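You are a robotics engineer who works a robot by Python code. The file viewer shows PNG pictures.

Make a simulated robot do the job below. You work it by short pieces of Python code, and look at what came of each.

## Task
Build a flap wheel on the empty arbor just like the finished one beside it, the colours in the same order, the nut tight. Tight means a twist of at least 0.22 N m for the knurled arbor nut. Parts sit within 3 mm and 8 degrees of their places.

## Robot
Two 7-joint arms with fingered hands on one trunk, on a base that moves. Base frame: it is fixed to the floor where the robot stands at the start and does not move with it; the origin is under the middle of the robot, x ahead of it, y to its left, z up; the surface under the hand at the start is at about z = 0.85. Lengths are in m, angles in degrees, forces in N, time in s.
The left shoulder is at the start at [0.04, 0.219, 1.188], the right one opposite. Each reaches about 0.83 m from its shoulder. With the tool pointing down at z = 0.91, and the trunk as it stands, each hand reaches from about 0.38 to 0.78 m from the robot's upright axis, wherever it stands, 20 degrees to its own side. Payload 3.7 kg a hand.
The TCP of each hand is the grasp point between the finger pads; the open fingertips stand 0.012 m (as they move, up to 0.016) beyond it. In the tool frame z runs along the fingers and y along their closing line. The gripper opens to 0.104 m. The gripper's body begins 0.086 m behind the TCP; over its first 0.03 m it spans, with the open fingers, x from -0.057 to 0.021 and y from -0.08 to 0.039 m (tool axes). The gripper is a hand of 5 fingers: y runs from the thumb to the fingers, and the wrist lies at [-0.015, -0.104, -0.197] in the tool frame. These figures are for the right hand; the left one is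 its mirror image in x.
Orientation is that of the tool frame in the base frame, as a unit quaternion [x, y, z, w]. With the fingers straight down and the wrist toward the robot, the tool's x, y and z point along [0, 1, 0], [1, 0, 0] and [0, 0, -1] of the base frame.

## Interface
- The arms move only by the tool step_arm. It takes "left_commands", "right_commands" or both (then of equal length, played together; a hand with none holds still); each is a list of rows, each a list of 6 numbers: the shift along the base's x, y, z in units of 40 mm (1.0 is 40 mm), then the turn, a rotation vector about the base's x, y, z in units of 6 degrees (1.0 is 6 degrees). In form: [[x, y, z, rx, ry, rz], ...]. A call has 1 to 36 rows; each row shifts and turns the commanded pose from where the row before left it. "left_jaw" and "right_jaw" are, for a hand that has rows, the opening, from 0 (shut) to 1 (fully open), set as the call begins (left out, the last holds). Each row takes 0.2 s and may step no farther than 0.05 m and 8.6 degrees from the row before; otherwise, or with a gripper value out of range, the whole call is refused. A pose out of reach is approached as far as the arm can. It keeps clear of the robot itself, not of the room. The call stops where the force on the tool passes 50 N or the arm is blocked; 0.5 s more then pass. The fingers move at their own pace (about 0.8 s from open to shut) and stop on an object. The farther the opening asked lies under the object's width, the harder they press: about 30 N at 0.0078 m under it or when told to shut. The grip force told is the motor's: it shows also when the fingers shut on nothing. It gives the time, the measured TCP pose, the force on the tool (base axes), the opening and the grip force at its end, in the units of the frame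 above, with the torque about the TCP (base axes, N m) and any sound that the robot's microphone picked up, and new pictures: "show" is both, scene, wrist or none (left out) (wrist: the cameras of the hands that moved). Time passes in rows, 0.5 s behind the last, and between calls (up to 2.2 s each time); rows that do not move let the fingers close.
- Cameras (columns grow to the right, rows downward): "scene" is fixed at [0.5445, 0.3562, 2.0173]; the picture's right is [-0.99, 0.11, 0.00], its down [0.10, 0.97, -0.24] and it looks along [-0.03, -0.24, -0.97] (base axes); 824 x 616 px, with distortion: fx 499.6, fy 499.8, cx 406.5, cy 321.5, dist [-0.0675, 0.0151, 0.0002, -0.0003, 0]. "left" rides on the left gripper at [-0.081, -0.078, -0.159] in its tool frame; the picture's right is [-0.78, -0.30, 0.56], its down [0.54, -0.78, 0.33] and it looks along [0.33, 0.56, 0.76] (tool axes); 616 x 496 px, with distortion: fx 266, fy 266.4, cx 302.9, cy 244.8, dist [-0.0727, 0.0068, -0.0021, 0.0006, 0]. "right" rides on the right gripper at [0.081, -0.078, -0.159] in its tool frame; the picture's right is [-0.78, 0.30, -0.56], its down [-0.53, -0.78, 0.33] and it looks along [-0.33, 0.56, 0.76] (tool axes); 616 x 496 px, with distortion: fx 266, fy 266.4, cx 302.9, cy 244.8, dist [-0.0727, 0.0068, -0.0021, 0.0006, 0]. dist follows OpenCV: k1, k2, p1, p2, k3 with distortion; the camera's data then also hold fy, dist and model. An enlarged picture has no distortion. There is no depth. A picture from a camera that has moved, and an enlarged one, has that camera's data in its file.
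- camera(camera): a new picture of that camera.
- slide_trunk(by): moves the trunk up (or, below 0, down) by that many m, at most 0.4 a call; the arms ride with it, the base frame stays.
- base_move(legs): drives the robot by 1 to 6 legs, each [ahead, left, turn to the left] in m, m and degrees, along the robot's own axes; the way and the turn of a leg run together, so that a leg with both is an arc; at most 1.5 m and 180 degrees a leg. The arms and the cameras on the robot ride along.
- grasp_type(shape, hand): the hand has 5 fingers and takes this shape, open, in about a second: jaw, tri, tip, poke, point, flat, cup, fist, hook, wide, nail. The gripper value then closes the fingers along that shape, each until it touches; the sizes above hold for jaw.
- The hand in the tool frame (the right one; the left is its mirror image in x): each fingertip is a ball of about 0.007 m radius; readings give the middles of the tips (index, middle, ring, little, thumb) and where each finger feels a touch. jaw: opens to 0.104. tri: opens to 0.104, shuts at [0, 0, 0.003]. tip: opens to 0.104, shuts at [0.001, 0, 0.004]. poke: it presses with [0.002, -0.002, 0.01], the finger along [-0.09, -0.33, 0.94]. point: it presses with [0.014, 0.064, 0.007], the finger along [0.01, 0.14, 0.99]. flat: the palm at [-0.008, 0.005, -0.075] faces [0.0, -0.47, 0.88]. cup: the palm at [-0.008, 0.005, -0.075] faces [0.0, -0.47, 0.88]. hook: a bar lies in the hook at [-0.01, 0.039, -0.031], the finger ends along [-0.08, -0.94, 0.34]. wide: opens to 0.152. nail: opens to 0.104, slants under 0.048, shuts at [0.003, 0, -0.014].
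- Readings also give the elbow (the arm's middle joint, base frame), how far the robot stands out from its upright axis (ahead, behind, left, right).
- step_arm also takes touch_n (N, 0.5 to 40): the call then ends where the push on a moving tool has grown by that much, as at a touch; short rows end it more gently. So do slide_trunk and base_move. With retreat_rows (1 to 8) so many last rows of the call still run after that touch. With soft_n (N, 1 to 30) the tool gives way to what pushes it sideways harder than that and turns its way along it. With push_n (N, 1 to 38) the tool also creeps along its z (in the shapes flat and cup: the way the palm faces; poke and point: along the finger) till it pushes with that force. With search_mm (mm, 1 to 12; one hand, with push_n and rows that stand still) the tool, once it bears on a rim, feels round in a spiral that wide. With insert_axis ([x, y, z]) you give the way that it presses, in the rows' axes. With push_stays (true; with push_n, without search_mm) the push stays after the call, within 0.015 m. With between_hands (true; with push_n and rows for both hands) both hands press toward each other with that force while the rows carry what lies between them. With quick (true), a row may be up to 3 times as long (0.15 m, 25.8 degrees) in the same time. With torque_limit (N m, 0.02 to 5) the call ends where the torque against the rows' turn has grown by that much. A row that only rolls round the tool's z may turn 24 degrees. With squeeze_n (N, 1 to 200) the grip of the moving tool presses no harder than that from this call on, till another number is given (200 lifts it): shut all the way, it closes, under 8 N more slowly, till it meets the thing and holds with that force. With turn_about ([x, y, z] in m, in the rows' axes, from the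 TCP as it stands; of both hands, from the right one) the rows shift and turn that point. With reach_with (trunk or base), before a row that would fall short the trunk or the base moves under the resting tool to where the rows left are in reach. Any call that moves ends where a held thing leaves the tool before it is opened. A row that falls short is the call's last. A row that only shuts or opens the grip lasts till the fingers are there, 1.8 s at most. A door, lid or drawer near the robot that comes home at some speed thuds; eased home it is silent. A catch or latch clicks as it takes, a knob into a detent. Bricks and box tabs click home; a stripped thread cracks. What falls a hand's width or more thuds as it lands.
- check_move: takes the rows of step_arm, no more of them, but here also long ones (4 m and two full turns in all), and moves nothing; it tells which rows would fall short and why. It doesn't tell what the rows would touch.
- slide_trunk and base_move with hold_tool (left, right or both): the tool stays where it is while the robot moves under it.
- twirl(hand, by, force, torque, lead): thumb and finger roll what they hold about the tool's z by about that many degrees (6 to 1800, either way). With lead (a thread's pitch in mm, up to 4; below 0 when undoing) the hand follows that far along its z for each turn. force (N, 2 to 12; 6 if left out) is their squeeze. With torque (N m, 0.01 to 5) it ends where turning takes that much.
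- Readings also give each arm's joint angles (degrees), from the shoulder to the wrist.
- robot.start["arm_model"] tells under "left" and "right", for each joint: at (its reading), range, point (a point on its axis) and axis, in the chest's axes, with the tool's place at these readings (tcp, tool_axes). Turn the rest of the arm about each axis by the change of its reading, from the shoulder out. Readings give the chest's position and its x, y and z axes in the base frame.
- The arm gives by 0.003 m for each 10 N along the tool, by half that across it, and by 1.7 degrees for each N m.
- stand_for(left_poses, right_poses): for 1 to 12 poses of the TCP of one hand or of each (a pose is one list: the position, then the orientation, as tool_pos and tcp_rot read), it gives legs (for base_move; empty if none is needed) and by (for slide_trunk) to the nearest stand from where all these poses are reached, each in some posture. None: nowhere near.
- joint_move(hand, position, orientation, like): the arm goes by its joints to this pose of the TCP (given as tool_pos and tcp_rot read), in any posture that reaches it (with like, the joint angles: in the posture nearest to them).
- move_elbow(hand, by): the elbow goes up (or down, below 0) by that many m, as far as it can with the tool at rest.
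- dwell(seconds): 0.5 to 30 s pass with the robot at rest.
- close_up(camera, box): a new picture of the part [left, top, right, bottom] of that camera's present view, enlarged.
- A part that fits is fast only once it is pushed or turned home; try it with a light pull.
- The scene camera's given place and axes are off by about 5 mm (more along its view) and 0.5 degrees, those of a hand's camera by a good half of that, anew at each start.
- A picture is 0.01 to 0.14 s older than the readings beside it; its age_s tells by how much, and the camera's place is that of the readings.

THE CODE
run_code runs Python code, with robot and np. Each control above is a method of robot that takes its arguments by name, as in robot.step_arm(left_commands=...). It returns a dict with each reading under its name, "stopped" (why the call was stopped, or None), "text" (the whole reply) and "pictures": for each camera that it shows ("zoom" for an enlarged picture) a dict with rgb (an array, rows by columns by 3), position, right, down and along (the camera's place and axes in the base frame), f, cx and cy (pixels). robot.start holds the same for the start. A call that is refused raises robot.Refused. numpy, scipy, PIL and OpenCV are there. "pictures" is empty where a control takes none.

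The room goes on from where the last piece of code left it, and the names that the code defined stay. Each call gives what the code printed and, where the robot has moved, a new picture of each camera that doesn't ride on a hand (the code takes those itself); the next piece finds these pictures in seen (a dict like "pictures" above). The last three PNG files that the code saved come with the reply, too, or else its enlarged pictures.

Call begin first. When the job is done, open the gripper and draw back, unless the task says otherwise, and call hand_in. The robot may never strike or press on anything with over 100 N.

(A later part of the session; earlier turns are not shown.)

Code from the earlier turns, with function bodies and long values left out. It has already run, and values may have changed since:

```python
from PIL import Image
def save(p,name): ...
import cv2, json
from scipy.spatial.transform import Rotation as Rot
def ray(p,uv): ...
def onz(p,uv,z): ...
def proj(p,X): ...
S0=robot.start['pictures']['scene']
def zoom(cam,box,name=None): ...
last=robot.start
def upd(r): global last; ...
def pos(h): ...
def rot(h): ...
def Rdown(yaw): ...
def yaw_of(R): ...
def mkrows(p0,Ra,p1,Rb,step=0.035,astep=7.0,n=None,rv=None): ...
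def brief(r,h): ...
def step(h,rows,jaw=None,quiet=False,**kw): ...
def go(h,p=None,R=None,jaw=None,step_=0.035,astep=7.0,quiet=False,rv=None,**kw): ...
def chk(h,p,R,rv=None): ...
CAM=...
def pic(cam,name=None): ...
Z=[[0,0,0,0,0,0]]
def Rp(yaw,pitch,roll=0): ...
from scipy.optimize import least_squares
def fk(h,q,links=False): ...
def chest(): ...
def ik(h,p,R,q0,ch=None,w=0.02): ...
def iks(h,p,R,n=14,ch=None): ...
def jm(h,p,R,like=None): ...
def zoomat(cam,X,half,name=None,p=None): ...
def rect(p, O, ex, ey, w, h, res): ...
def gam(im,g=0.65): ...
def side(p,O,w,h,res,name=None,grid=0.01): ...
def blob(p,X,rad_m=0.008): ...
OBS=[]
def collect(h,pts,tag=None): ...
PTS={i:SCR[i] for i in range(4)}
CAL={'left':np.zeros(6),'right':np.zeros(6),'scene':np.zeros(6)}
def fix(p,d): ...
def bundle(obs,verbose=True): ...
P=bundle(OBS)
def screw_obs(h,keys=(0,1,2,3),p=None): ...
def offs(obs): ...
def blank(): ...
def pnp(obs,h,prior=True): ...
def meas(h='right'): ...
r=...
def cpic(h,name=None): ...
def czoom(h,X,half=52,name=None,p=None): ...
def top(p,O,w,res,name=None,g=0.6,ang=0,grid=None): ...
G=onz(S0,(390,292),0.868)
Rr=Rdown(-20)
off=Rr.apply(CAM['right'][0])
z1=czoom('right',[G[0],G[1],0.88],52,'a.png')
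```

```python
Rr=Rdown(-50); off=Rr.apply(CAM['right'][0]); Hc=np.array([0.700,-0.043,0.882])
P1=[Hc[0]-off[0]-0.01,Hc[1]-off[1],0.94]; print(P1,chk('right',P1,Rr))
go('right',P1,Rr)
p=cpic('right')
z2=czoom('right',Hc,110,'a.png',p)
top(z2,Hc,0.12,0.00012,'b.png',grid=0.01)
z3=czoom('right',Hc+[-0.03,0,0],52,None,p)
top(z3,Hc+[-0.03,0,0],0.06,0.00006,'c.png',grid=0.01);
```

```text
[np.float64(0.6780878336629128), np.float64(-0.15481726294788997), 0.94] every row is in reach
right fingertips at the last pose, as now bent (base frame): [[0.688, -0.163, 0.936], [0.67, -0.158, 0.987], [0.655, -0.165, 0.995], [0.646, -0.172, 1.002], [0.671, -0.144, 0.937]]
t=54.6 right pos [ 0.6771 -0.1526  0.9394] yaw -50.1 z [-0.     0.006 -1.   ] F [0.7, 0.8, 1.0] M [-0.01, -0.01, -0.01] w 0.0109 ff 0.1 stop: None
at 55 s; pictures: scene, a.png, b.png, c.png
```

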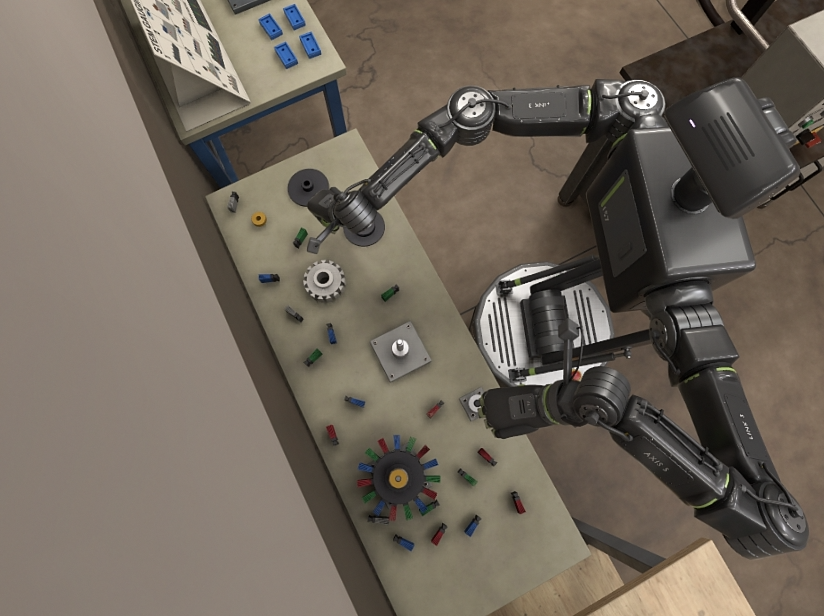

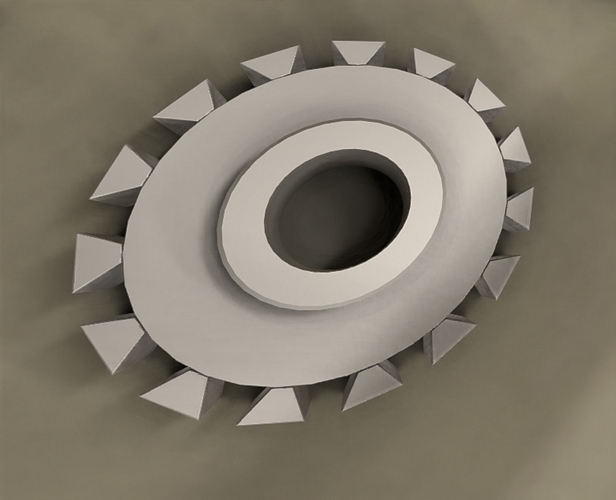

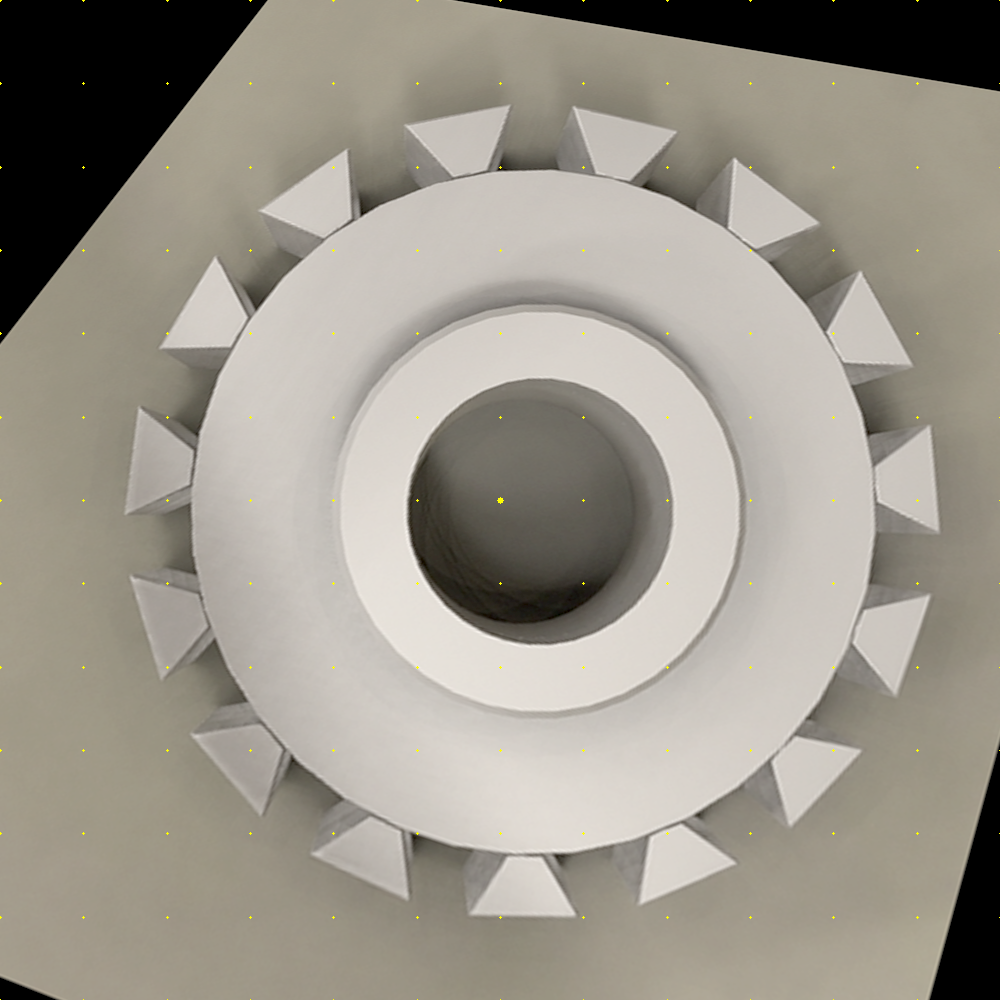

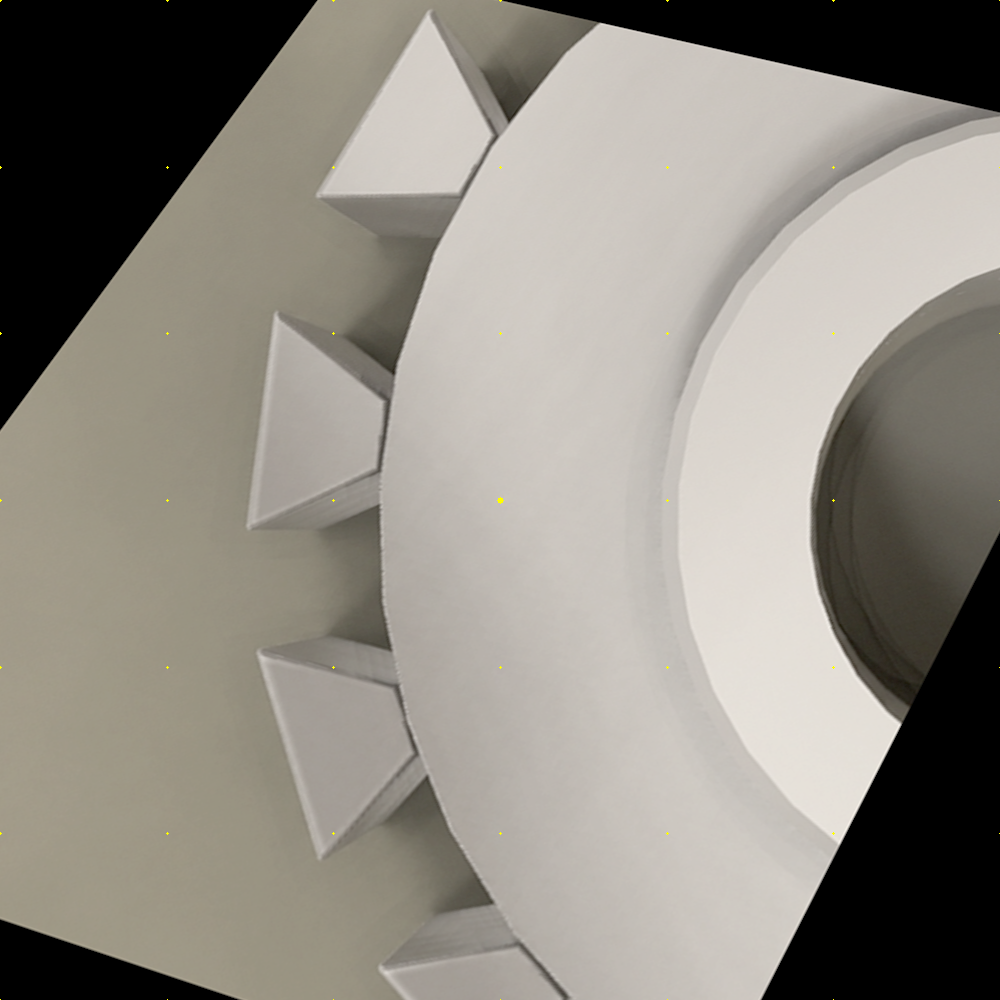

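```python
go('right',[0.60,-0.08,0.96],Rdown(-10),quiet=True)
go('right',[0.49,0.04,0.96],Rdown(30),quiet=True)
go('right',[0.49,0.04,0.92],Rdown(30))
def meas(h='right',lab=''):
    o=screw_obs(h,(0,1,2,3)); x,e=pnp(o,h); Rt=Rot.from_rotvec(x[3:])*rot(h)
    print('%-14s'%lab,'read',pos(h)*1000,'true',((pos(h)+x[:3])*1000).round(2),np.degrees((Rt*Rdown(30).inv()).as_rotvec()).round(2),'rms %.2f'%e,len(o),last[h+'_joint angles'],last['chest position'])
meas()
for i in range(5):
    step('right',[[0,0,-0.2/40,0,0,0]],quiet=True); meas(lab='0.2 down')
for i in range(3):
    step('right',[[0,0,-0.2/40,0,0,0]]*10,quiet=True); meas(lab='10x0.2 down')
for i in range(2):
    step('right',Z*10,quiet=True); meas(lab='10 zero')
for i in range(2):
    upd(robot.dwell(seconds=3)); meas(lab='dwell')
for b in (-0.002,-0.002,-0.002,0.006,-0.006,0.006):
    upd(robot.slide_trunk(by=b)); meas(lab='trunk %g'%b)
blank()
```

```text
t=58.8 right pos [0.49   0.0404 0.9207] yaw 30.1 z [ 0.001 -0.005 -1.   ] F [-0.4, -0.5, -0.3] M [0.02, 0.01, 0.02] w 0.0109 ff 0.1 stop: None
               read [490.   40.4 920.7] true [489.7   39.77 921.09] [-0.29 -0.01  0.1 ] rms 0.02 4 [88.3, 19.7, -100.8, 101.2, 52.5, -59.3, 64.2] [0.0015, 0.0014, 1.1883]
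0.2 down       read [489.7  40.3 920.8] true [489.26  39.66 921.11] [-0.28 -0.01  0.11] rms 0.02 4 [88.3, 19.7, -100.8, 101.2, 52.5, -59.3, 64.2] [0.0012, 0.0014, 1.1883]
0.2 down       read [489.6  38.9 919.9] true [490.98  37.8  920.48] [-0.28 -0.05  0.06] rms 0.03 4 [88.2, 19.7, -100.8, 101.1, 52.3, -59.2, 64.2] [0.0014, 0.0014, 1.1882]
0.2 down       read [489.6  39.  919.8] true [491.01  37.87 920.4 ] [-0.28 -0.04  0.05] rms 0.04 4 [88.1, 19.7, -100.8, 101.1, 52.3, -59.2, 64.3] [0.0013, 0.0014, 1.1883]
0.2 down       read [489.8  39.9 918. ] true [491.32  40.38 918.47] [-0.24 -0.03  0.08] rms 0.02 4 [88.0, 19.7, -100.9, 101.1, 52.2, -59.2, 64.3] [0.0013, 0.0014, 1.1882]
0.2 down       read [489.9  40.  917.9] true [491.44  40.51 918.46] [-0.25 -0.03  0.09] rms 0.03 4 [88.0, 19.7, -100.9, 101.1, 52.2, -59.2, 64.3] [0.0014, 0.0014, 1.1883]
10x0.2 down    read [489.6  41.5 915.3] true [489.78  41.53 915.17] [-0.32  0.08  0.16] rms 0.03 4 [87.7, 19.4, -100.9, 100.8, 51.9, -59.1, 64.3] [0.0013, 0.0014, 1.1882]
10x0.2 down    read [490.2  40.8 911.4] true [490.53  40.14 912.31] [-0.34 -0.09  0.06] rms 0.01 4 [89.0, 19.1, -102.7, 100.6, 52.3, -57.7, 65.4] [0.0019, 0.0018, 1.186]
10x0.2 down    read [489.7  41.  912.7] true [488.72  41.16 913.52] [-0.36 -0.13  0.01] rms 0.01 4 [88.9, 19.2, -102.7, 100.8, 52.1, -57.8, 65.6] [0.0019, 0.0018, 1.1858]
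10 zero        read [489.7  41.  912.7] true [488.78  41.17 913.48] [-0.31 -0.07  0.01] rms 0.02 4 [88.9, 19.2, -102.7, 100.8, 52.1, -57.8, 65.6] [0.0019, 0.0018, 1.1858]
10 zero        read [489.7  41.  912.7] true [488.77  41.11 913.46] [-0.33 -0.11  0.01] rms 0.01 4 [88.9, 19.2, -102.7, 100.8, 52.1, -57.8, 65.6] [0.0019, 0.0018, 1.1858]
dwell          read [489.7  41.  912.7] true [488.74  41.12 913.48] [-0.34 -0.12  0.  ] rms 0.01 4 [88.9, 19.2, -102.7, 100.8, 52.1, -57.8, 65.6] [0.0019, 0.0018, 1.1858]
dwell          read [489.7  41.  912.7] true [488.74  41.12 913.48] [-0.34 -0.13  0.01] rms 0.01 4 [88.9, 19.2, -102.7, 100.8, 52.1, -57.9, 65.6] [0.0019, 0.0018, 1.1858]
trunk -0.002   read [488.4  41.2 909.7] true [488.07  40.34 910.64] [-0.3   0.    0.08] rms 0.03 4 [88.6, 19.1, -102.8, 100.7, 51.7, -57.7, 65.7] [0.002, 0.0019, 1.1858]
trunk -0.002   read [490.3  41.  907.6] true [489.48  39.66 907.86] [-0.43  0.21  0.07] rms 0.02 4 [87.9, 19.3, -102.0, 100.7, 51.5, -58.3, 65.2] [0.0025, 0.0009, 1.1843]
trunk -0.002   read [489.1  40.6 905. ] true [488.63  39.97 905.13] [-0.24  0.04  0.04] rms 0.03 4 [87.6, 19.2, -102.0, 100.7, 51.2, -58.3, 65.3] [0.0027, 0.001, 1.1842]
trunk 0.006    read [488.3  40.4 911. ] true [487.76  39.21 913.07] [-0.35 -0.01  0.06] rms 0.03 4 [87.8, 19.4, -101.9, 100.8, 51.4, -58.4, 65.1] [0.0025, 0.0021, 1.1862]
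trunk -0.006   read [487.8  42.1 907.2] true [487.98  41.49 907.81] [-0.38  0.02 -0.04] rms 0.02 4 [87.8, 19.3, -102.0, 100.8, 51.3, -58.3, 65.3] [0.0021, 0.0016, 1.1823]
trunk 0.006    read [490.6  40.6 912.6] true [490.69  39.83 913.1 ] [-0.43 -0.   -0.07] rms 0.02 4 [88.1, 19.2, -102.0, 100.7, 51.7, -58.3, 65.1] [0.0021, 0.0013, 1.1872]
at 82 s; pictures: scene, a.png
```

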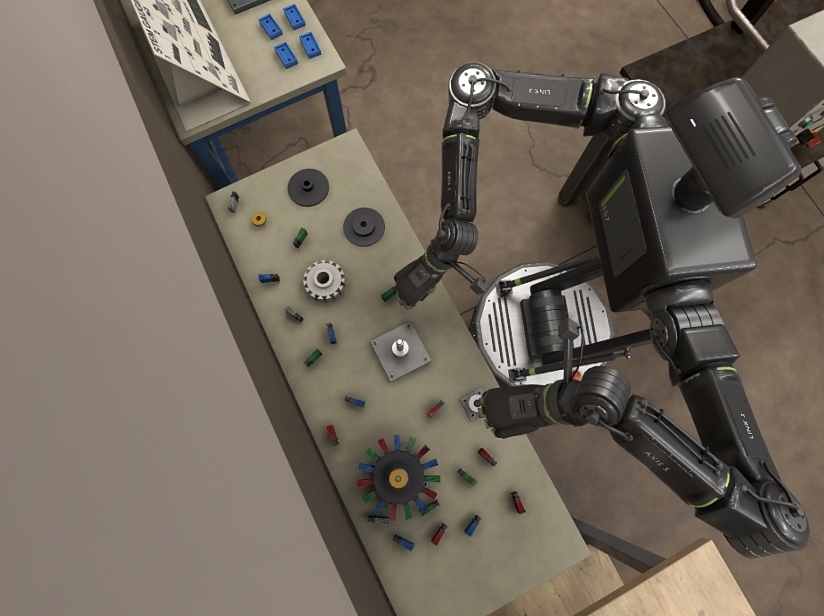

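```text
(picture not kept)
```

```python
def meas(h='right',lab=''):
    o=screw_obs(h,(0,1,2,3)); t,e=offs(o); z=o[0][1]
    c,A=chest(); Pk=A@fk(h,last[h+'_joint angles'])[0]+c
    print('%-14s'%lab,'read',pos(h)*1000,'camgiven',(z['position']*1000).round(1),'camtrue',((z['position']+t)*1000).round(2),'rms %.2f'%e,len(o),'fk',(Pk*1000).round(1))
meas()
for i in range(6):
    step('right',[[0,0,0.3/40,0,0,0]],quiet=True); meas(lab='0.3 up')
for d in [(1,0,0),(1,0,0),(-1,0,0),(-1,0,0),(0,1,0),(0,1,0),(0,-1,0),(0,-1,0),(0,0,10),(0,0,-10)]:
    step('right',[[d[0]/40,d[1]/40,d[2]/40,0,0,0]],quiet=True); meas(lab=str(d))
blank()
```

```text
read [490.6  40.6 912.6] camgiven [ 384.4   74.5 1070.7] camtrue [ 384.58   73.61 1071.15] rms 0.05 4 fk [488.7  39.4 913.2]
0.3 up         read [488.9  41.1 912.3] camgiven [ 383.9   73.1 1071.7] camtrue [ 384.31   72.53 1071.22] rms 0.05 4 fk [489.1  38.2 913.4]
0.3 up         read [489.4  40.9 912.9] camgiven [ 385.1   73.8 1070.3] camtrue [ 383.94   73.69 1071.53] rms 0.06 4 fk [488.7  38.7 913.3]
0.3 up         read [489.3  40.7 912.7] camgiven [ 385.    73.5 1070.2] camtrue [ 383.81   73.32 1071.04] rms 0.06 4 fk [488.8  38.6 913.3]
0.3 up         read [489.   40.9 912.7] camgiven [ 383.9   74.4 1071.5] camtrue [ 383.67   73.55 1072.06] rms 0.05 4 fk [488.   39.3 913.9]
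0.3 up         read [489.5  41.8 914.3] camgiven [ 383.4   73.8 1073. ] camtrue [ 383.82   72.96 1073.  ] rms 0.06 4 fk [487.7  39.7 915.2]
0.3 up         read [489.5  41.8 914.4] camgiven [ 383.3   73.8 1073. ] camtrue [ 383.88   72.97 1072.96] rms 0.05 4 fk [487.6  39.7 915.2]
(1, 0, 0)      read [491.2  40.7 913. ] camgiven [ 385.    74.8 1072. ] camtrue [ 384.81   73.18 1073.13] rms 0.07 4 fk [489.3  39.1 915.1]
(1, 0, 0)      read [491.5  41.6 914.3] camgiven [ 385.6   74.8 1074. ] camtrue [ 386.17   73.22 1073.76] rms 0.11 4 fk [490.4  39.1 916.1]
(-1, 0, 0)     read [489.8  41.2 914.4] camgiven [ 385.    74.5 1072.4] camtrue [ 384.95   73.61 1073.81] rms 0.05 4 fk [489.8  39.1 916.3]
(-1, 0, 0)     read [489.7  41.2 914.2] camgiven [ 384.9   74.5 1072.3] camtrue [ 384.86   73.55 1073.75] rms 0.04 4 fk [489.7  39.1 916.3]
(0, 1, 0)      read [489.7  41.1 914.1] camgiven [ 384.9   74.5 1072.2] camtrue [ 384.86   73.53 1073.66] rms 0.05 4 fk [489.3  39.1 915.5]
(0, 1, 0)      read [489.9  42.8 913.6] camgiven [ 384.6   75.6 1071.3] camtrue [ 383.89   75.38 1072.24] rms 0.13 4 fk [488.2  41.4 914.2]
(0, -1, 0)     read [488.8  41.4 914.7] camgiven [ 383.7   75.7 1071.8] camtrue [ 383.77   74.52 1072.73] rms 0.10 4 fk [488.3  39.9 914.9]
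(0, -1, 0)     read [488.6  41.8 913.9] camgiven [ 384.1   75.1 1072.8] camtrue [ 384.01   73.54 1073.43] rms 0.05 4 fk [488.2  39.5 914.9]
(0, 0, 10)     read [488.6  40.3 926.1] camgiven [ 383.9   74.6 1083.7] camtrue [ 382.88   73.61 1083.86] rms 0.06 4 fk [487.9  38.7 925.7]
(0, 0, -10)    read [488.5  41.7 914.2] camgiven [ 383.2   75.9 1073.6] camtrue [ 383.47   74.51 1073.78] rms 0.04 4 fk [487.9  40.3 915.2]
at 89 s; pictures: scene, a.png
```

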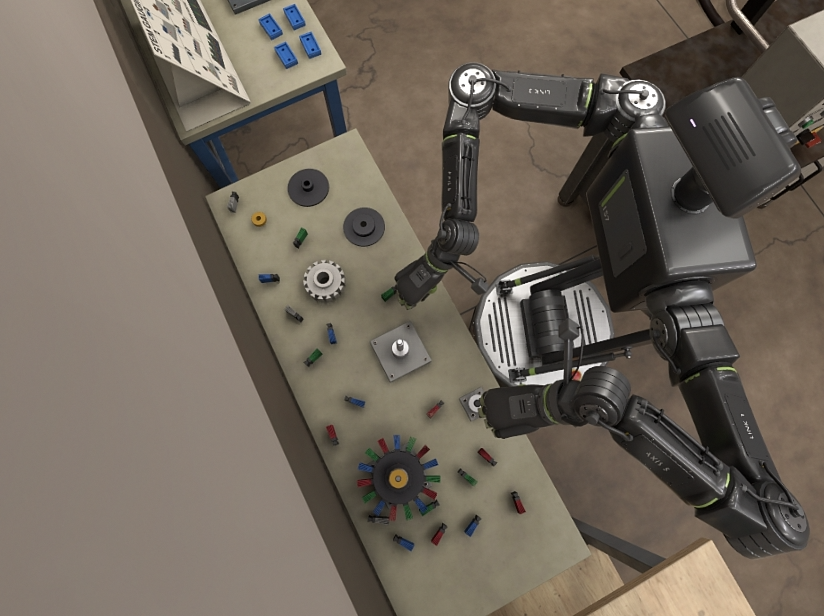

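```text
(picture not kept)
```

```python
CMD={}; LOG={'left':[],'right':[]}
def sync(h): CMD[h]=[pos(h),rot(h),1]
for h in ('left','right'): sync(h)
def cp(h): return CMD[h][0].copy()
def cr(h): return CMD[h][1]
def step(h,rows,jaw=None,quiet=False,filt=True,**kw):
    r=None
    for i in range(0,len(rows),36):
        ch=[[float(v) for v in x] for x in rows[i:i+36]]; a={h+'_commands':ch}
        if jaw is not None: a[h+'_jaw']=float(jaw)
        r=upd(robot.step_arm(**a,**kw))
        p,R,n=CMD[h]
        for x in ch: p=p+np.array(x[:3])*0.04; R=Rot.from_rotvec(np.radians(np.array(x[3:])*6))*R
        e=pos(h)-p; er=(rot(h)*R.inv()).as_rotvec()
        if r['stopped'] or 'push_n' in kw or 'soft_n' in kw or 'turn_about' in kw or np.linalg.norm(e)>0.006 or np.linalg.norm(er)>0.04: sync(h)
        elif filt and np.abs(ch).max()>0:
            k=max(0.25,1/(n+1)); CMD[h]=[p+k*e,Rot.from_rotvec(k*er)*R,n+1]
        else: CMD[h]=[p,R,n]
        if r['stopped']: break
    if not quiet: brief(r,h)
    return r
def go(h,p=None,R=None,jaw=None,step_=0.035,astep=7.0,quiet=False,rv=None,**kw):
    p=cp(h) if p is None else np.array(p,float); R=cr(h) if R is None else R
    return step(h,mkrows(cp(h),cr(h),p,R,step_,astep,rv=rv),jaw,quiet,**kw)
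def rel(h,d,step_=0.035,**kw): return go(h,cp(h)+np.array(d,float),None,step_=step_,**kw)
_jm=jm
def jm(h,p,R,like=None):
    r=_jm(h,p,R,like); sync(h); return r
def pic(cam,name=None):
    p=robot.camera(camera=cam)['pictures'][cam]
    if name: save(p,name)
    if cam in LOG:
        Ri=rot(cam).inv(); LOG[cam].append((Ri.apply(p['position']-pos(cam)),Ri*Rot.from_matrix(np.array([p['right'],p['down'],p['along']]).T)))
    return p
K4={k:PTS[k] for k in range(7)}
print(collect('right',K4,9))
poses=[([0.49,0.04,0.93],Rdown(-10)),([0.54,0.03,0.93],Rdown(-45)),([0.57,0.05,0.93],Rdown(20)),([0.60,0.07,0.93],Rdown(60)),([0.62,0.10,0.995],Rdown(95)),([0.52,0.06,0.995],Rp(45,-20)),([0.48,0.05,0.97],Rp(10,25)),([0.50,0.04,0.99],Rp(0,0,-25)),([0.52,0.08,0.995],Rp(60,0,25)),([0.55,-0.05,1.05],Rdown(10))]
for i,(P_,R) in enumerate(poses):
    t=chk('right',P_,R)
    if not t.startswith('every'): print(t); continue
    r=go('right',P_,R)
    if r['stopped']: break
    print(collect('right',K4,i+10))
blank()
```

```text
4
t=91.0 right pos [0.4906 0.038  0.9301] yaw -10.1 z [ 0.     0.006 -1.   ] F [-0.1, -0.4, 0.0] M [0.02, -0.01, -0.02] w 0.0109 ff 0.1 stop: None
4
t=92.4 right pos [0.5404 0.0305 0.9293] yaw -45.3 z [ 0.002 -0.004 -1.   ] F [-0.1, -0.1, -0.7] M [-0.02, 0.02, 0.01] w 0.0109 ff 0.1 stop: None
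3
t=94.8 right pos [0.571  0.0512 0.9288] yaw 20.0 z [-0.001 -0.002 -1.   ] F [-0.6, 0.1, -0.2] M [0.01, 0.02, 0.0] w 0.0109 ff 0.1 stop: None
4
t=96.4 right pos [0.6014 0.0715 0.93  ] yaw 60.3 z [-0.001  0.002 -1.   ] F [0.1, -0.2, 0.4] M [0.01, 0.02, 0.03] w 0.0109 ff 0.0 stop: None
4
right hand would fall short: row 3 (row 3: the arm is stretched; short by 0.023 m and 11.0 degrees; no clear posture reaches the last pose from here; it does with the base 0.1 m ahead and 0.0 to the left; it does with the tool turned by [23.0, -19.0, 0.0] degrees about the base axes; with reach_with the robot looks for a place from which the rows are in reach)
right fingertips at the last pose, as now bent (base frame): [[0.618, 0.111, 0.991], [0.629, 0.097, 1.042], [0.645, 0.094, 1.05], [0.657, 0.094, 1.057], [0.621, 0.086, 0.992]]
t=97.6 right pos [0.519  0.0625 0.9973] yaw 44.7 z [-0.239 -0.246 -0.939] F [0.9, -0.4, -0.4] M [0.01, -0.01, -0.01] w 0.0109 ff 0.0 stop: None
7
t=99.9 right pos [0.4808 0.0496 0.9691] yaw 10.1 z [ 0.419  0.072 -0.905] F [0.4, 0.8, 0.2] M [-0.03, -0.02, -0.03] w 0.0109 ff 0.1 stop: None
4
t=101.6 right pos [0.4993 0.0406 0.9911] yaw -0.0 z [-0.007 -0.421 -0.907] F [0.0, 0.0, -0.5] M [0.0, 0.0, -0.04] w 0.0109 ff 0.0 stop: None
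3
t=104.4 right pos [0.5199 0.0779 0.9937] yaw 60.1 z [-0.369  0.208 -0.906] F [1.4, -0.3, 0.3] M [-0.02, 0.0, -0.03] w 0.0109 ff 0.1 stop: None
5
t=106.5 right pos [ 0.5504 -0.048   1.0483] yaw 9.8 z [ 0.005  0.003 -1.   ] F [0.0, 1.4, 0.1] M [0.0, -0.01, 0.0] w 0.0109 ff 0.1 stop: None
3
at 107 s; pictures: scene, a.png
```

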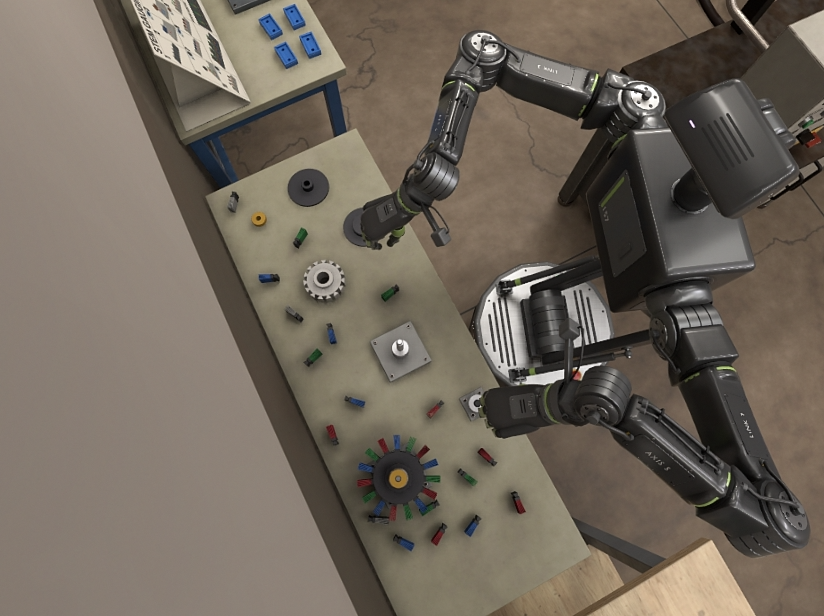

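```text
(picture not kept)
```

```python
go('right',[0.50,-0.25,1.08],Rdown(0))
q,e,m=ik('left',[0.50,0.24,1.10],Rdown(-20),[77,41,-84,106,45,-75,69]); print(q,e,m)
jm('left',[0.50,0.24,1.10],Rdown(-20),q)
q=np.array(last['left_joint angles'])
for sgn in (1,-1):
    qq=q.copy()
    for y in range(-20,sgn*190,sgn*20):
        qq,e,m=ik('left',[0.538,0.146,0.95],Rdown(y),qq); print(y,qq.round(0),'e %.2f m %.0f'%(e,m))
        if e>0.5: break
```

```text
t=108.9 right pos [ 0.4995 -0.2539  1.0833] yaw 0.1 z [ 0.004 -0.004 -1.   ] F [1.0, -0.2, 1.1] M [0.03, 0.02, -0.01] w 0.0109 ff 0.0 stop: None
[ 95.6507  61.7097 -77.3353 108.7396  81.0142 -72.9762  28.7214] 0.0002856693575102851 35.26044070139105
t=113.4 left pos [0.4989 0.2403 1.1005] yaw -19.6 z [ 0.001 -0.004 -1.   ] F [0.0, 1.1, 0.2] M [-0.04, 0.01, 0.0] w 0.0084 ff 0.1 stop: None
[85.1, 61.6, -68.0, 111.0, 76.1, -74.6, 29.6]
-20 [ 68.  45. -74. 103.  52. -64.  40.] e 0.00 m 41
0 [ 74.  42. -83. 105.  44. -74.  68.] e 0.00 m 39
20 [ 82.  36. -94. 103.  45. -84.  92.] e 0.00 m 31
40 [  90.   28. -104.   98.   54.  -91.  114.] e 0.00 m 24
60 [  95.   20. -111.   89.   67.  -95.  131.] e 0.00 m 20
80 [  97.   14. -115.   78.   80.  -98.  143.] e 0.00 m 17
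100 [  97.    8. -118.   65.   92. -102.  153.] e 0.00 m 13
120 [  95.    4. -119.   52.  101. -106.  163.] e 0.00 m 9
140 [  92.    0. -122.   37.  113. -110.  172.] e 0.00 m 0
160 [  87.   -8. -147.   10.  142. -115.  172.] e 1.21 m 0
-20 [ 68.  45. -74. 103.  52. -64.  40.] e 0.00 m 41
-40 [ 64.  45. -68.  98.  67. -59.  10.] e 0.00 m 46
-60 [ 64.  43. -64.  89.  84. -62. -22.] e 0.00 m 53
-80 [ 67.  38. -64.  78.  97. -70. -49.] e 0.00 m 45
-100 [ 72.  33. -69.  66. 107. -81. -73.] e 0.00 m 34
-120 [ 77.  25. -77.  52. 113. -92. -95.] e 0.00 m 23
-140 [  81.   16.  -84.   38.  115. -103. -117.] e 0.00 m 12
-160 [  83.    6.  -89.   23.  111. -113. -140.] e 0.01 m 2
-180 [  87.   -2. -120.   15.  128. -115. -164.] e 0.10 m 0
at 113 s; pictures: scene
```

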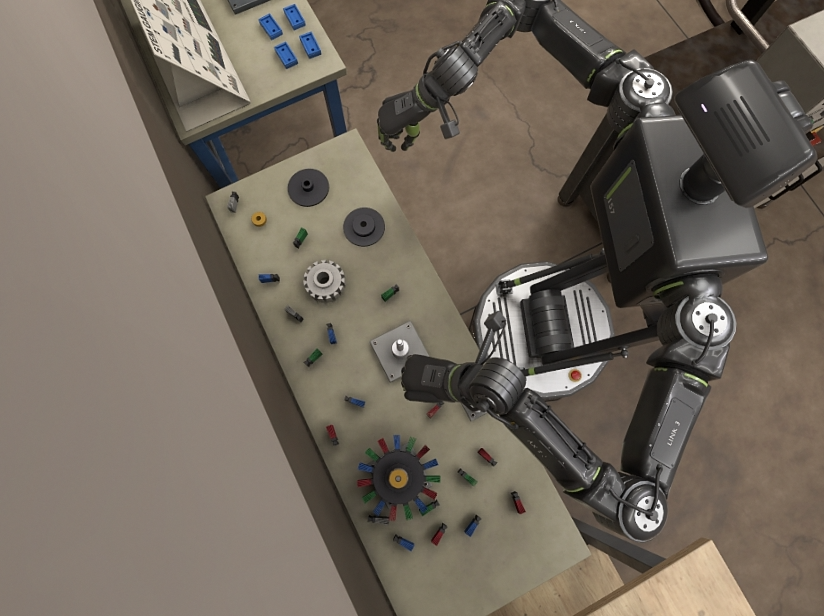

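```python
print(last['chest position']); sync('right')
print(collect('left',K4,0))
poses=[([0.52,0.22,1.0],Rdown(-20)),([0.53,0.25,0.93],Rdown(-20)),([0.59,0.23,0.93],Rdown(-60)),([0.63,0.17,0.93],Rdown(-95)),([0.60,0.17,1.0],Rdown(-110)),([0.55,0.22,0.995],Rp(-60,-20)),([0.50,0.22,0.995],Rp(-20,25)),([0.50,0.22,0.995],Rp(-10,0,25)),([0.52,0.2,0.995],Rp(-30,0,-25)),([0.47,0.21,0.93],Rdown(15)),([0.44,0.15,0.93],Rdown(55)),([0.45,0.08,0.95],Rdown(90)),([0.47,0.12,1.0],Rp(60,20)),([0.47,0.16,1.0],Rp(30,-15,0)),([0.45,0.25,1.03],Rdown(0))]
for i,(P_,R) in enumerate(poses):
    t=chk('left',P_,R)
    if not t.startswith('every'): print(t); continue
    r=go('left',P_,R)
    if r['stopped']: break
    print(collect('left',K4,i+1),last['chest position'])
blank()
```

```text
[0.0033, 0.0002, 1.2185]
7
t=114.4 left pos [0.521  0.2217 0.9985] yaw -20.1 z [-0.004  0.009 -1.   ] F [1.2, -0.2, 0.3] M [0.03, -0.01, 0.01] w 0.0084 ff 0.0 stop: None
5 [0.0028, -0.0008, 1.208]
t=115.3 left pos [0.528  0.2502 0.9305] yaw -20.4 z [-0.002 -0.004 -1.   ] F [-0.5, -0.5, 1.0] M [-0.01, -0.02, 0.01] w 0.0084 ff 0.1 stop: None
4 [0.0021, 0.0001, 1.1981]
t=117.0 left pos [0.5907 0.2287 0.9303] yaw -60.5 z [ 0.005 -0.003 -1.   ] F [-0.5, 0.4, 0.9] M [0.01, 0.01, -0.01] w 0.0084 ff 0.0 stop: None
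4 [0.0033, -0.0007, 1.191]
left hand would fall short: row 3 (row 3: the arm is stretched; short by 0.006 m and 3.0 degrees; no clear posture reaches the last pose from here; it does with the base 0.1 m ahead and 0.0 to the left; it does with the tool turned by [-1.0, -15.0, 0.0] degrees about the base axes; with reach_with the robot looks for a place from which the rows are in reach)
left fingertips at the last pose, as now bent (base frame): [[0.629, 0.158, 0.926], [0.64, 0.173, 0.977], [0.656, 0.175, 0.985], [0.667, 0.175, 0.991], [0.632, 0.183, 0.927]]
t=119.3 left pos [0.6023 0.1681 1.0016] yaw -110.0 z [-0.004  0.001 -1.   ] F [0.3, 0.4, 0.0] M [0.01, 0.01, 0.02] w 0.0084 ff 0.2 stop: None
4 [0.0036, -0.0013, 1.1905]
t=121.4 left pos [0.5491 0.2179 0.996 ] yaw -60.1 z [-0.169  0.297 -0.94 ] F [-0.3, 0.2, 0.4] M [-0.01, -0.02, -0.01] w 0.0084 ff 0.0 stop: None
6 [0.0032, -0.0006, 1.1931]
t=123.6 left pos [0.5005 0.2212 0.9948] yaw -20.3 z [ 0.392 -0.15  -0.907] F [-0.1, -0.1, -0.1] M [0.0, 0.01, 0.01] w 0.0084 ff 0.1 stop: None
4 [0.0016, 0.0005, 1.1926]
t=125.6 left pos [0.5007 0.2195 0.9939] yaw -10.3 z [ 0.073  0.416 -0.906] F [0.6, -0.2, 0.4] M [0.06, -0.03, 0.0] w 0.0084 ff 0.1 stop: None
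6 [0.003, -0.0009, 1.1929]
t=128.1 left pos [0.5211 0.1999 0.9939] yaw -30.0 z [-0.209 -0.362 -0.909] F [-0.6, 0.4, 0.5] M [0.0, 0.02, -0.01] w 0.0084 ff 0.1 stop: None
4 [0.0031, -0.0002, 1.189]
t=130.3 left pos [0.4699 0.2101 0.9306] yaw 15.0 z [ 0.002  0.006 -1.   ] F [-0.5, -0.7, -0.3] M [-0.02, 0.02, 0.02] w 0.0084 ff 0.0 stop: None
7 [0.0021, -0.0005, 1.1886]
t=132.5 left pos [0.4391 0.1499 0.9289] yaw 54.8 z [ 0.001  0.004 -1.   ] F [-0.5, -0.7, 0.1] M [-0.01, -0.01, -0.01] w 0.0084 ff 0.0 stop: None
5 [0.0031, -0.0004, 1.1903]
t=134.4 left pos [0.4494 0.0805 0.9499] yaw 90.3 z [ 0.004  0.004 -1.   ] F [-0.3, 0.3, 0.1] M [0.0, 0.0, 0.0] w 0.0084 ff 0.1 stop: None
4 [0.0036, -0.0016, 1.2036]
t=136.1 left pos [0.4715 0.1202 0.9986] yaw 60.0 z [ 0.171  0.295 -0.94 ] F [-0.3, -0.1, 0.4] M [0.0, -0.03, -0.02] w 0.0084 ff 0.0 stop: None
3 [0.0035, -0.0016, 1.1959]
t=137.9 left pos [0.4708 0.16   1.0002] yaw 29.9 z [-0.225 -0.131 -0.966] F [0.0, 0.3, 0.6] M [-0.01, -0.01, 0.01] w 0.0084 ff 0.1 stop: None
5 [0.0036, -0.0004, 1.1924]
t=139.5 left pos [0.4504 0.2511 1.0317] yaw -0.2 z [-0.004 -0.001 -1.   ] F [0.1, -0.1, -0.9] M [0.0, -0.03, 0.02] w 0.0084 ff 0.0 stop: None
7 [0.0033, -0.0007, 1.1924]
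at 140 s; pictures: scene, a.png
```

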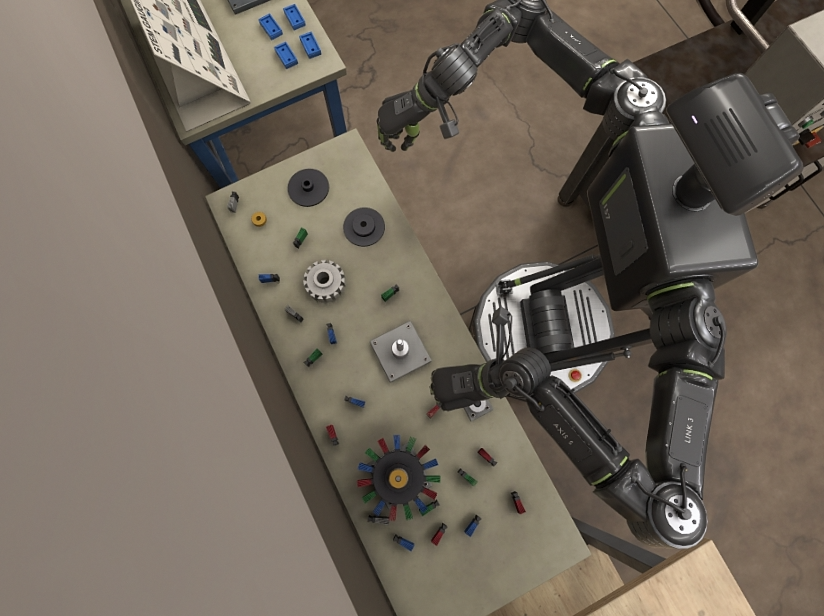

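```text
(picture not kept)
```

```python
def movecam(p,x):
    q=dict(p); Rx=Rot.from_rotvec(x[3:]); q['position']=p['position']+x[:3]
    for a in ('right','down','along'): q[a]=Rx.apply(p[a])
    return q
def bundle2(obs):
    hs=['left','right']; ks=sorted({o['k'] for o in obs}); ts=sorted({(o['h'],o['tag']) for o in obs})
    n0=12; n1=n0+3*len(ks)
    x0=np.r_[CAL['left'],CAL['right'],np.concatenate([PTS[k] for k in ks]),np.zeros(6*len(ts))]
    C=np.array([o['cam']['position'] for o in obs]); RC=Rot.from_matrix(np.array([np.array([o['cam']['right'],o['cam']['down'],o['cam']['along']]).T for o in obs]))
    N=np.array([[(o['uv'][0]-o['cam']['cx'])/o['cam']['f'],(o['uv'][1]-o['cam']['cy'])/o['cam']['f']] for o in obs])
    hi=np.array([hs.index(o['h']) for o in obs]); ki=np.array([ks.index(o['k']) for o in obs]); ti=np.array([ts.index((o['h'],o['tag'])) for o in obs])
    def img(x):
        d=x[:12].reshape(2,6)[hi]; X=x[n0:n1].reshape(-1,3)[ki]; t=x[n1:].reshape(-1,6)[ti]
        c=C+RC.apply(d[:,:3])+t[:,:3]; R=Rot.from_rotvec(t[:,3:])*RC*Rot.from_rotvec(d[:,3:])
        v=R.inv().apply(X-c); return (v[:,:2]-N*v[:,2:])*1000
    def res(x):
        e=img(x)/0.05; e=np.sign(e)*np.sqrt(2*np.log1p(e*e/2)) 
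        t=x[n1:].reshape(-1,6); d=x[:12].reshape(2,6)
        return np.r_[e.ravel(),(t[:,:3]/0.0006).ravel(),(t[:,3:]/0.002).ravel(),(d[:,:3]/0.003).ravel(),(d[:,3:]/0.007).ravel()]
    def res0(x):
        t=x[n1:].reshape(-1,6); d=x[:12].reshape(2,6)
        return np.r_[img(x).ravel()/0.2,(t[:,:3]/0.0006).ravel(),(t[:,3:]/0.002).ravel(),(d[:,:3]/0.003).ravel(),(d[:,3:]/0.007).ravel()]
    s=least_squares(res0,x0,x_scale=0.001,loss='soft_l1')
    s=least_squares(res,s.x,x_scale=0.001); e=img(s.x)
    cov=np.linalg.inv(s.jac.T@s.jac); sd=np.sqrt(np.diag(cov))
    for i,h in enumerate(hs):
        CAL[h]=s.x[6*i:6*i+6].copy(); print(h,'dt',(CAL[h][:3]*1000).round(2),'+-',(sd[6*i:6*i+3]*1000).round(2),'dr',np.degrees(CAL[h][3:]).round(2),'+-',np.degrees(sd[6*i+3:6*i+6]).round(2))
    for i,k in enumerate(ks): PTS[k]=s.x[n0+3*i:n0+3*i+3].copy(); print(k,(PTS[k]*1000).round(2))
    t=s.x[n1:].reshape(-1,6); print('pose noise',(t[:,:3].std(0)*1000).round(2),np.degrees(t[:,3:].std(0)).round(3))
    for h in hs: print(h,'mean',(t[[a[0]==h for a in ts]][:,:3].mean(0)*1000).round(2))
    print('median',np.median(np.abs(e)),'outl',[(o['h'],o['tag'],o['k'],e[i].round(1)) for i,o in enumerate(obs) if np.abs(e[i]).max()>0.3])
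bundle2(OBS)
print([round(np.linalg.norm(PTS[i]-PTS[(i+1)%4])*1000,2) for i in range(4)])
ARB=np.mean([PTS[i] for i in range(4)],0); print(ARB)
T_TC={}
for h in LOG:
    t=np.array([l[0] for l in LOG[h]]); R=Rot.concatenate([l[1] for l in LOG[h]]); Rm=R.mean()
    print(h,len(t),(t.mean(0)*1000).round(2),(t.std(0)*1000).round(2),np.degrees((R*Rm.inv()).as_rotvec().std(0)).round(3)); print(Rm.as_matrix().T)
```

```text
left dt [-0.71 -1.65  5.73] +- [0.38 0.32 0.53] dr [ 0.08 -0.19  0.12] +- [0.06 0.05 0.07]
right dt [ 0.8  -2.25  1.75] +- [0.38 0.32 0.52] dr [-0.13  0.22 -0.12] +- [0.06 0.05 0.07]
0 [595.07 120.43 863.73]
1 [513.19  88.27 863.65]
2 [481.03 170.14 863.71]
3 [562.92 202.3  863.71]
4 [350.62 294.19 860.42]
5 [364.89 260.85 857.99]
6 [400.07 274.62 858.04]
pose noise [0.34 0.42 0.49] [0.049 0.059 0.048]
left mean [ 0.1  -0.04  0.01]
right mean [-0.08  0.04 -0.  ]
median 0.014912067687566227 outl [('right', 3, 4, array([-0. , -0.4])), ('right', 15, 4, array([0.4, 0.6])), ('right', 18, 4, array([ 0.3, -5. ])), ('right', 19, 3, array([2.7, 1.3])), ('left', 0, 4, array([ 1.5, -0. ])), ('left', 1, 0, array([-0.5,  0.9])), ('left', 7, 0, array([-1.3,  1.1])), ('left', 9, 3, array([-1.6,  8. ])), ('left', 11, 6, array([3.3, 6.4])), ('left', 15, 4, array([1.1, 0.4]))]
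[np.float64(87.96), np.float64(87.96), np.float64(87.98), np.float64(87.95)]
[0.5381 0.1453 0.8637]
left 15 [ -80.77  -78.81 -158.41] [0.95 0.6  0.65] [0.074 0.074 0.1  ]
[[-0.7764 -0.2955  0.5566]
 [ 0.5343 -0.777   0.3328]
 [ 0.3342  0.5558  0.7612]]
right 10 [  80.87  -78.26 -158.62] [0.79 0.66 0.76] [0.068 0.045 0.057]
[[-0.7758  0.2964 -0.557 ]
 [-0.5351 -0.7768  0.3319]
 [-0.3343  0.5556  0.7613]]
at 140 s; pictures: none, as the robot has not moved
```

```python
for h,sx in (('left',-1),('right',1)):
    Rm=Rot.concatenate([l[1] for l in LOG[h]]).mean(); t=np.array([sx*0.0809,-0.0784,-0.1586])
    T_TC[h]=(t+Rm.apply(CAL[h][:3]),Rm*Rot.from_rotvec(CAL[h][3:]))
for k,v in zip((5,6),(0,0)): pass
PTS[4]=np.array([*(PTS[5][:2]+Rot.from_euler('z',90,degrees=True).apply(PTS[6]-PTS[5])[:2]),PTS[5][2]])
go('left',[0.45,0.30,1.08],Rdown(0),quiet=True)
sync('right')
go('right',[0.58,-0.36,0.96],Rp(0,30))
p=cpic('right','a.png')
D1=np.array([0.731,-0.311,0.86]); D2=np.array([0.595,-0.185,0.86])
za=czoom('right',D1,70,'b.png',p); zb=czoom('right',D2,90,'c.png',p)
for y in (-10,-25,-40): print(chk('right',[0.73,-0.305,0.875],Rdown(y)))
```

```text
t=143.0 right pos [ 0.58   -0.3599  0.9549] yaw -0.2 z [ 0.501 -0.002 -0.865] F [-0.2, 0.0, -0.7] M [-0.01, 0.01, -0.03] w 0.0109 ff 0.0 stop: None
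every row is in reach
right fingertips at the last pose, as now bent (base frame): [[0.742, -0.304, 0.874], [0.725, -0.311, 0.925], [0.719, -0.326, 0.933], [0.715, -0.338, 0.94], [0.717, -0.301, 0.875]]
every row is in reach
right fingertips at the last pose, as now bent (base frame): [[0.741, -0.307, 0.874], [0.723, -0.31, 0.925], [0.713, -0.323, 0.933], [0.707, -0.333, 0.94], [0.718, -0.297, 0.875]]
every row is in reach
right fingertips at the last pose, as now bent (base frame): [[0.74, -0.31, 0.874], [0.722, -0.308, 0.925], [0.708, -0.318, 0.933], [0.7, -0.326, 0.94], [0.72, -0.295, 0.875]]
at 143 s; pictures: scene, a.png, b.png, c.png
```

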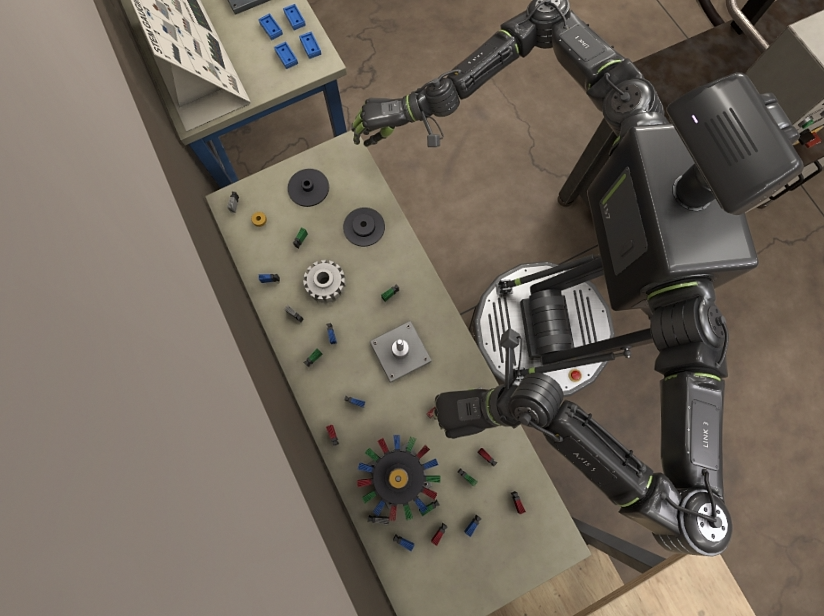

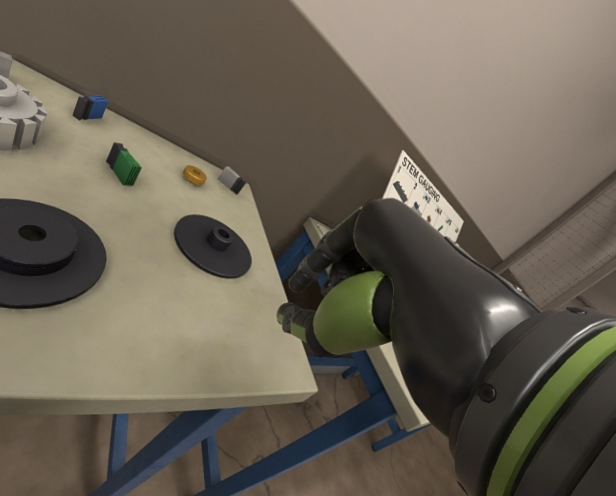

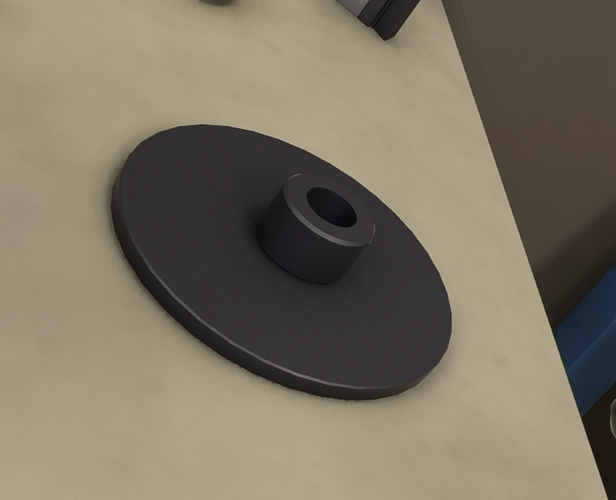

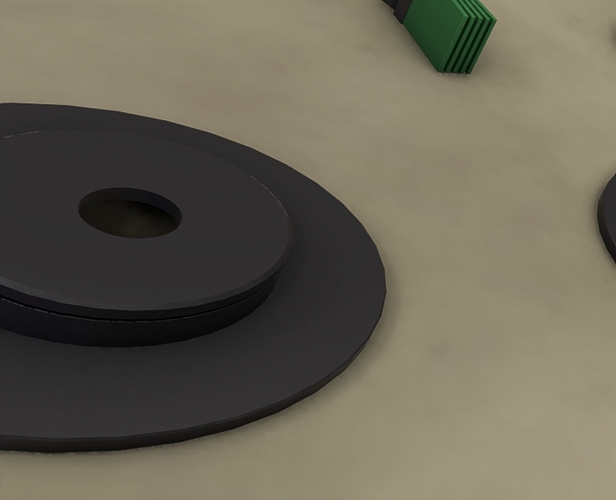

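```python
from scipy.ndimage import map_coordinates
def prep(p,s=1.0):
    key='_g%g'%s
    if key not in p:
        p[key]=cv2.GaussianBlur(((p['rgb'].astype(np.float32)/255)**0.6)*255,(0,0),s)
    return p[key]
def edge_search(p,X,T,rng,s=1.0,thr=1.0,pol=None):
    u=proj(p,X).reshape(-1,2); u2=proj(p,X+T*1e-4).reshape(-1,2); t=u2-u; t/=np.linalg.norm(t,axis=1,keepdims=True)+1e-12
    n=np.c_[t[:,1],-t[:,0]]; g=prep(p,s); H,W=g.shape[:2]
    ss=np.arange(-rng-0.5,rng+0.51,0.5); prof=0
    for o in (-2,0,2):
        q=u[:,None,:]+ss[None,:,None]*n[:,None,:]+o*t[:,None,:]
        prof=prof+np.stack([map_coordinates(g[...,c],[q[...,1],q[...,0]],order=1,mode='nearest') for c in range(3)],-1)/3
    d=(prof[:,2:]-prof[:,:-2]); m=np.sqrt((d**2).mean(-1)); s2=ss[1:-1]
    if pol is not None:
        sg=np.sign(d.sum(-1))*np.array(pol).reshape(-1,1); m=np.where(sg<0,0,m)
    w=np.minimum(m,8+0.15*m)*np.exp(-0.5*(s2/(rng*0.9))**2)
    loc=np.zeros_like(m,bool); loc[:,1:-1]=(m[:,1:-1]>=m[:,:-2])&(m[:,1:-1]>=m[:,2:]); w=np.where(loc,w,0)
    i=np.clip(w.argmax(1),1,len(s2)-2); a=np.arange(len(u))
    y0,y1,y2=m[a,i-1],m[a,i],m[a,i+1]; den=y0-2*y1+y2; off=np.where(np.abs(den)>1e-6,0.5*(y0-y2)/np.where(np.abs(den)>1e-6,den,1),0).clip(-1,1)
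    sb=s2[i]+off*0.5; e=u+n*sb[:,None]
    ok=(w.max(1)>0)&(y1>thr)&(u[:,0]>4)&(u[:,0]<W-4)&(u[:,1]>4)&(u[:,1]<H-4)
    return e,n,ok
def fit_edges(views,model,x0,rngs=(20,10,5,3,2),prior=None,scale=None,thr=1.0,verbose=False):
    # model(x,p)->X,T[,vis[,pol]]
    x=np.array(x0,float)
    for rng in rngs:
        ms=[]
        for p in views:
            M=model(x,p); e,n,ok=edge_search(p,M[0],M[1],rng,1.0 if rng<8 else 1.5,thr,M[3] if len(M)>3 else None)
            if len(M)>2 and M[2] is not None: ok&=M[2]
            ms.append((e,n,ok))
        fs=max(0.6,rng/5)
        def res(x):
            out=[]
            for p,(e,n,ok) in zip(views,ms):
                r=((proj(p,model(x,p)[0][ok]).reshape(-1,2)-e[ok])*n[ok]).sum(1)/fs
                out.append(np.sign(r)*np.sqrt(np.log1p(r*r)))
            if prior is not None: out.append(prior(x))
            return np.concatenate(out)
        s=least_squares(res,x,x_scale=scale if scale is not None else 0.001,max_nfev=25); x=s.x
    r=np.concatenate([((proj(p,model(x,p)[0][ok]).reshape(-1,2)-e[ok])*n[ok]).sum(1) for p,(e,n,ok) in zip(views,ms)])
    tot=sum((model(x,p)[2].sum() if len(model(x,p))>2 and model(x,p)[2] is not None else len(model(x,p)[0])) for p in views)
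    return x,dict(n=int(tot),inl=round(float((np.abs(r)<1).sum()/tot),2),med=round(float(np.median(np.abs(r))),2))
def draw(p,model,x,g=0.6,col=(255,0,255),im=None,up=1):
    if im is None: im=cv2.resize(gam(p['rgb'],g),None,fx=up,fy=up,interpolation=cv2.INTER_CUBIC)
    M=model(x,p); X=M[0] if len(M)<3 or M[2] is None else M[0][M[2]]
    for u in proj(p,X).reshape(-1,2):
        u=(u+0.5)*up-0.5
        if abs(u).max()<5000: cv2.circle(im,(int(round(u[0]*4)),int(round(u[1]*4))),4,col,-1,cv2.LINE_AA,2)
    return im
def circ(c,r,n=72,R=None):
    a=np.arange(n)*2*np.pi/n; X=np.c_[np.cos(a),np.sin(a),0*a]*r; T=np.c_[-np.sin(a),np.cos(a),0*a]
    if R is not None: X=R.apply(X); T=R.apply(T)
    return X+np.array(c),T
def cat(*ms): return np.vstack([m[0] for m in ms]),np.vstack([m[1] for m in ms])
def show(ims,name):
    h=max(i.shape[0] for i in ims); Image.fromarray(np.hstack([np.pad(i,((0,h-i.shape[0]),(0,0),(0,0))) for i in ims])).save(name)
r=upd(robot.grasp_type(shape='tri',hand='right')); print(r['right_fingertips'])
go('right',[0.725,-0.31,0.94],Rdown(-20),jaw=0.6)
print(last['right_fingertips'])
zc=czoom('right',D1,85,'a.png')
side(za,[0.731,-0.305,0.865],0.14,0.07,0.00014,'b.png',grid=0.005)
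top(zc,[0.731,-0.305,0.857],0.13,0.00013,'c.png',grid=0.01);
```

```text
[[0.0081, 0.0567, 0.0028], [-0.0087, 0.0532, 0.0032], [-0.025, -0.0074, -0.0553], [-0.0364, -0.0073, -0.0615], [0.0004, -0.058, 0.0022]]
t=146.5 right pos [ 0.7255 -0.3069  0.9374] yaw -20.2 z [ 0.     0.003 -1.   ] F [-0.8, -0.5, 0.0] M [-0.01, -0.02, -0.01] w 0.0621 ff 0.1 stop: None
[[0.0085, 0.0379, 0.0043], [-0.0091, 0.0378, 0.0035], [-0.025, -0.0074, -0.0553], [-0.0362, -0.008, -0.0619], [0.0002, -0.039, 0.0029]]
at 146 s; pictures: scene, a.png, b.png, c.png
```

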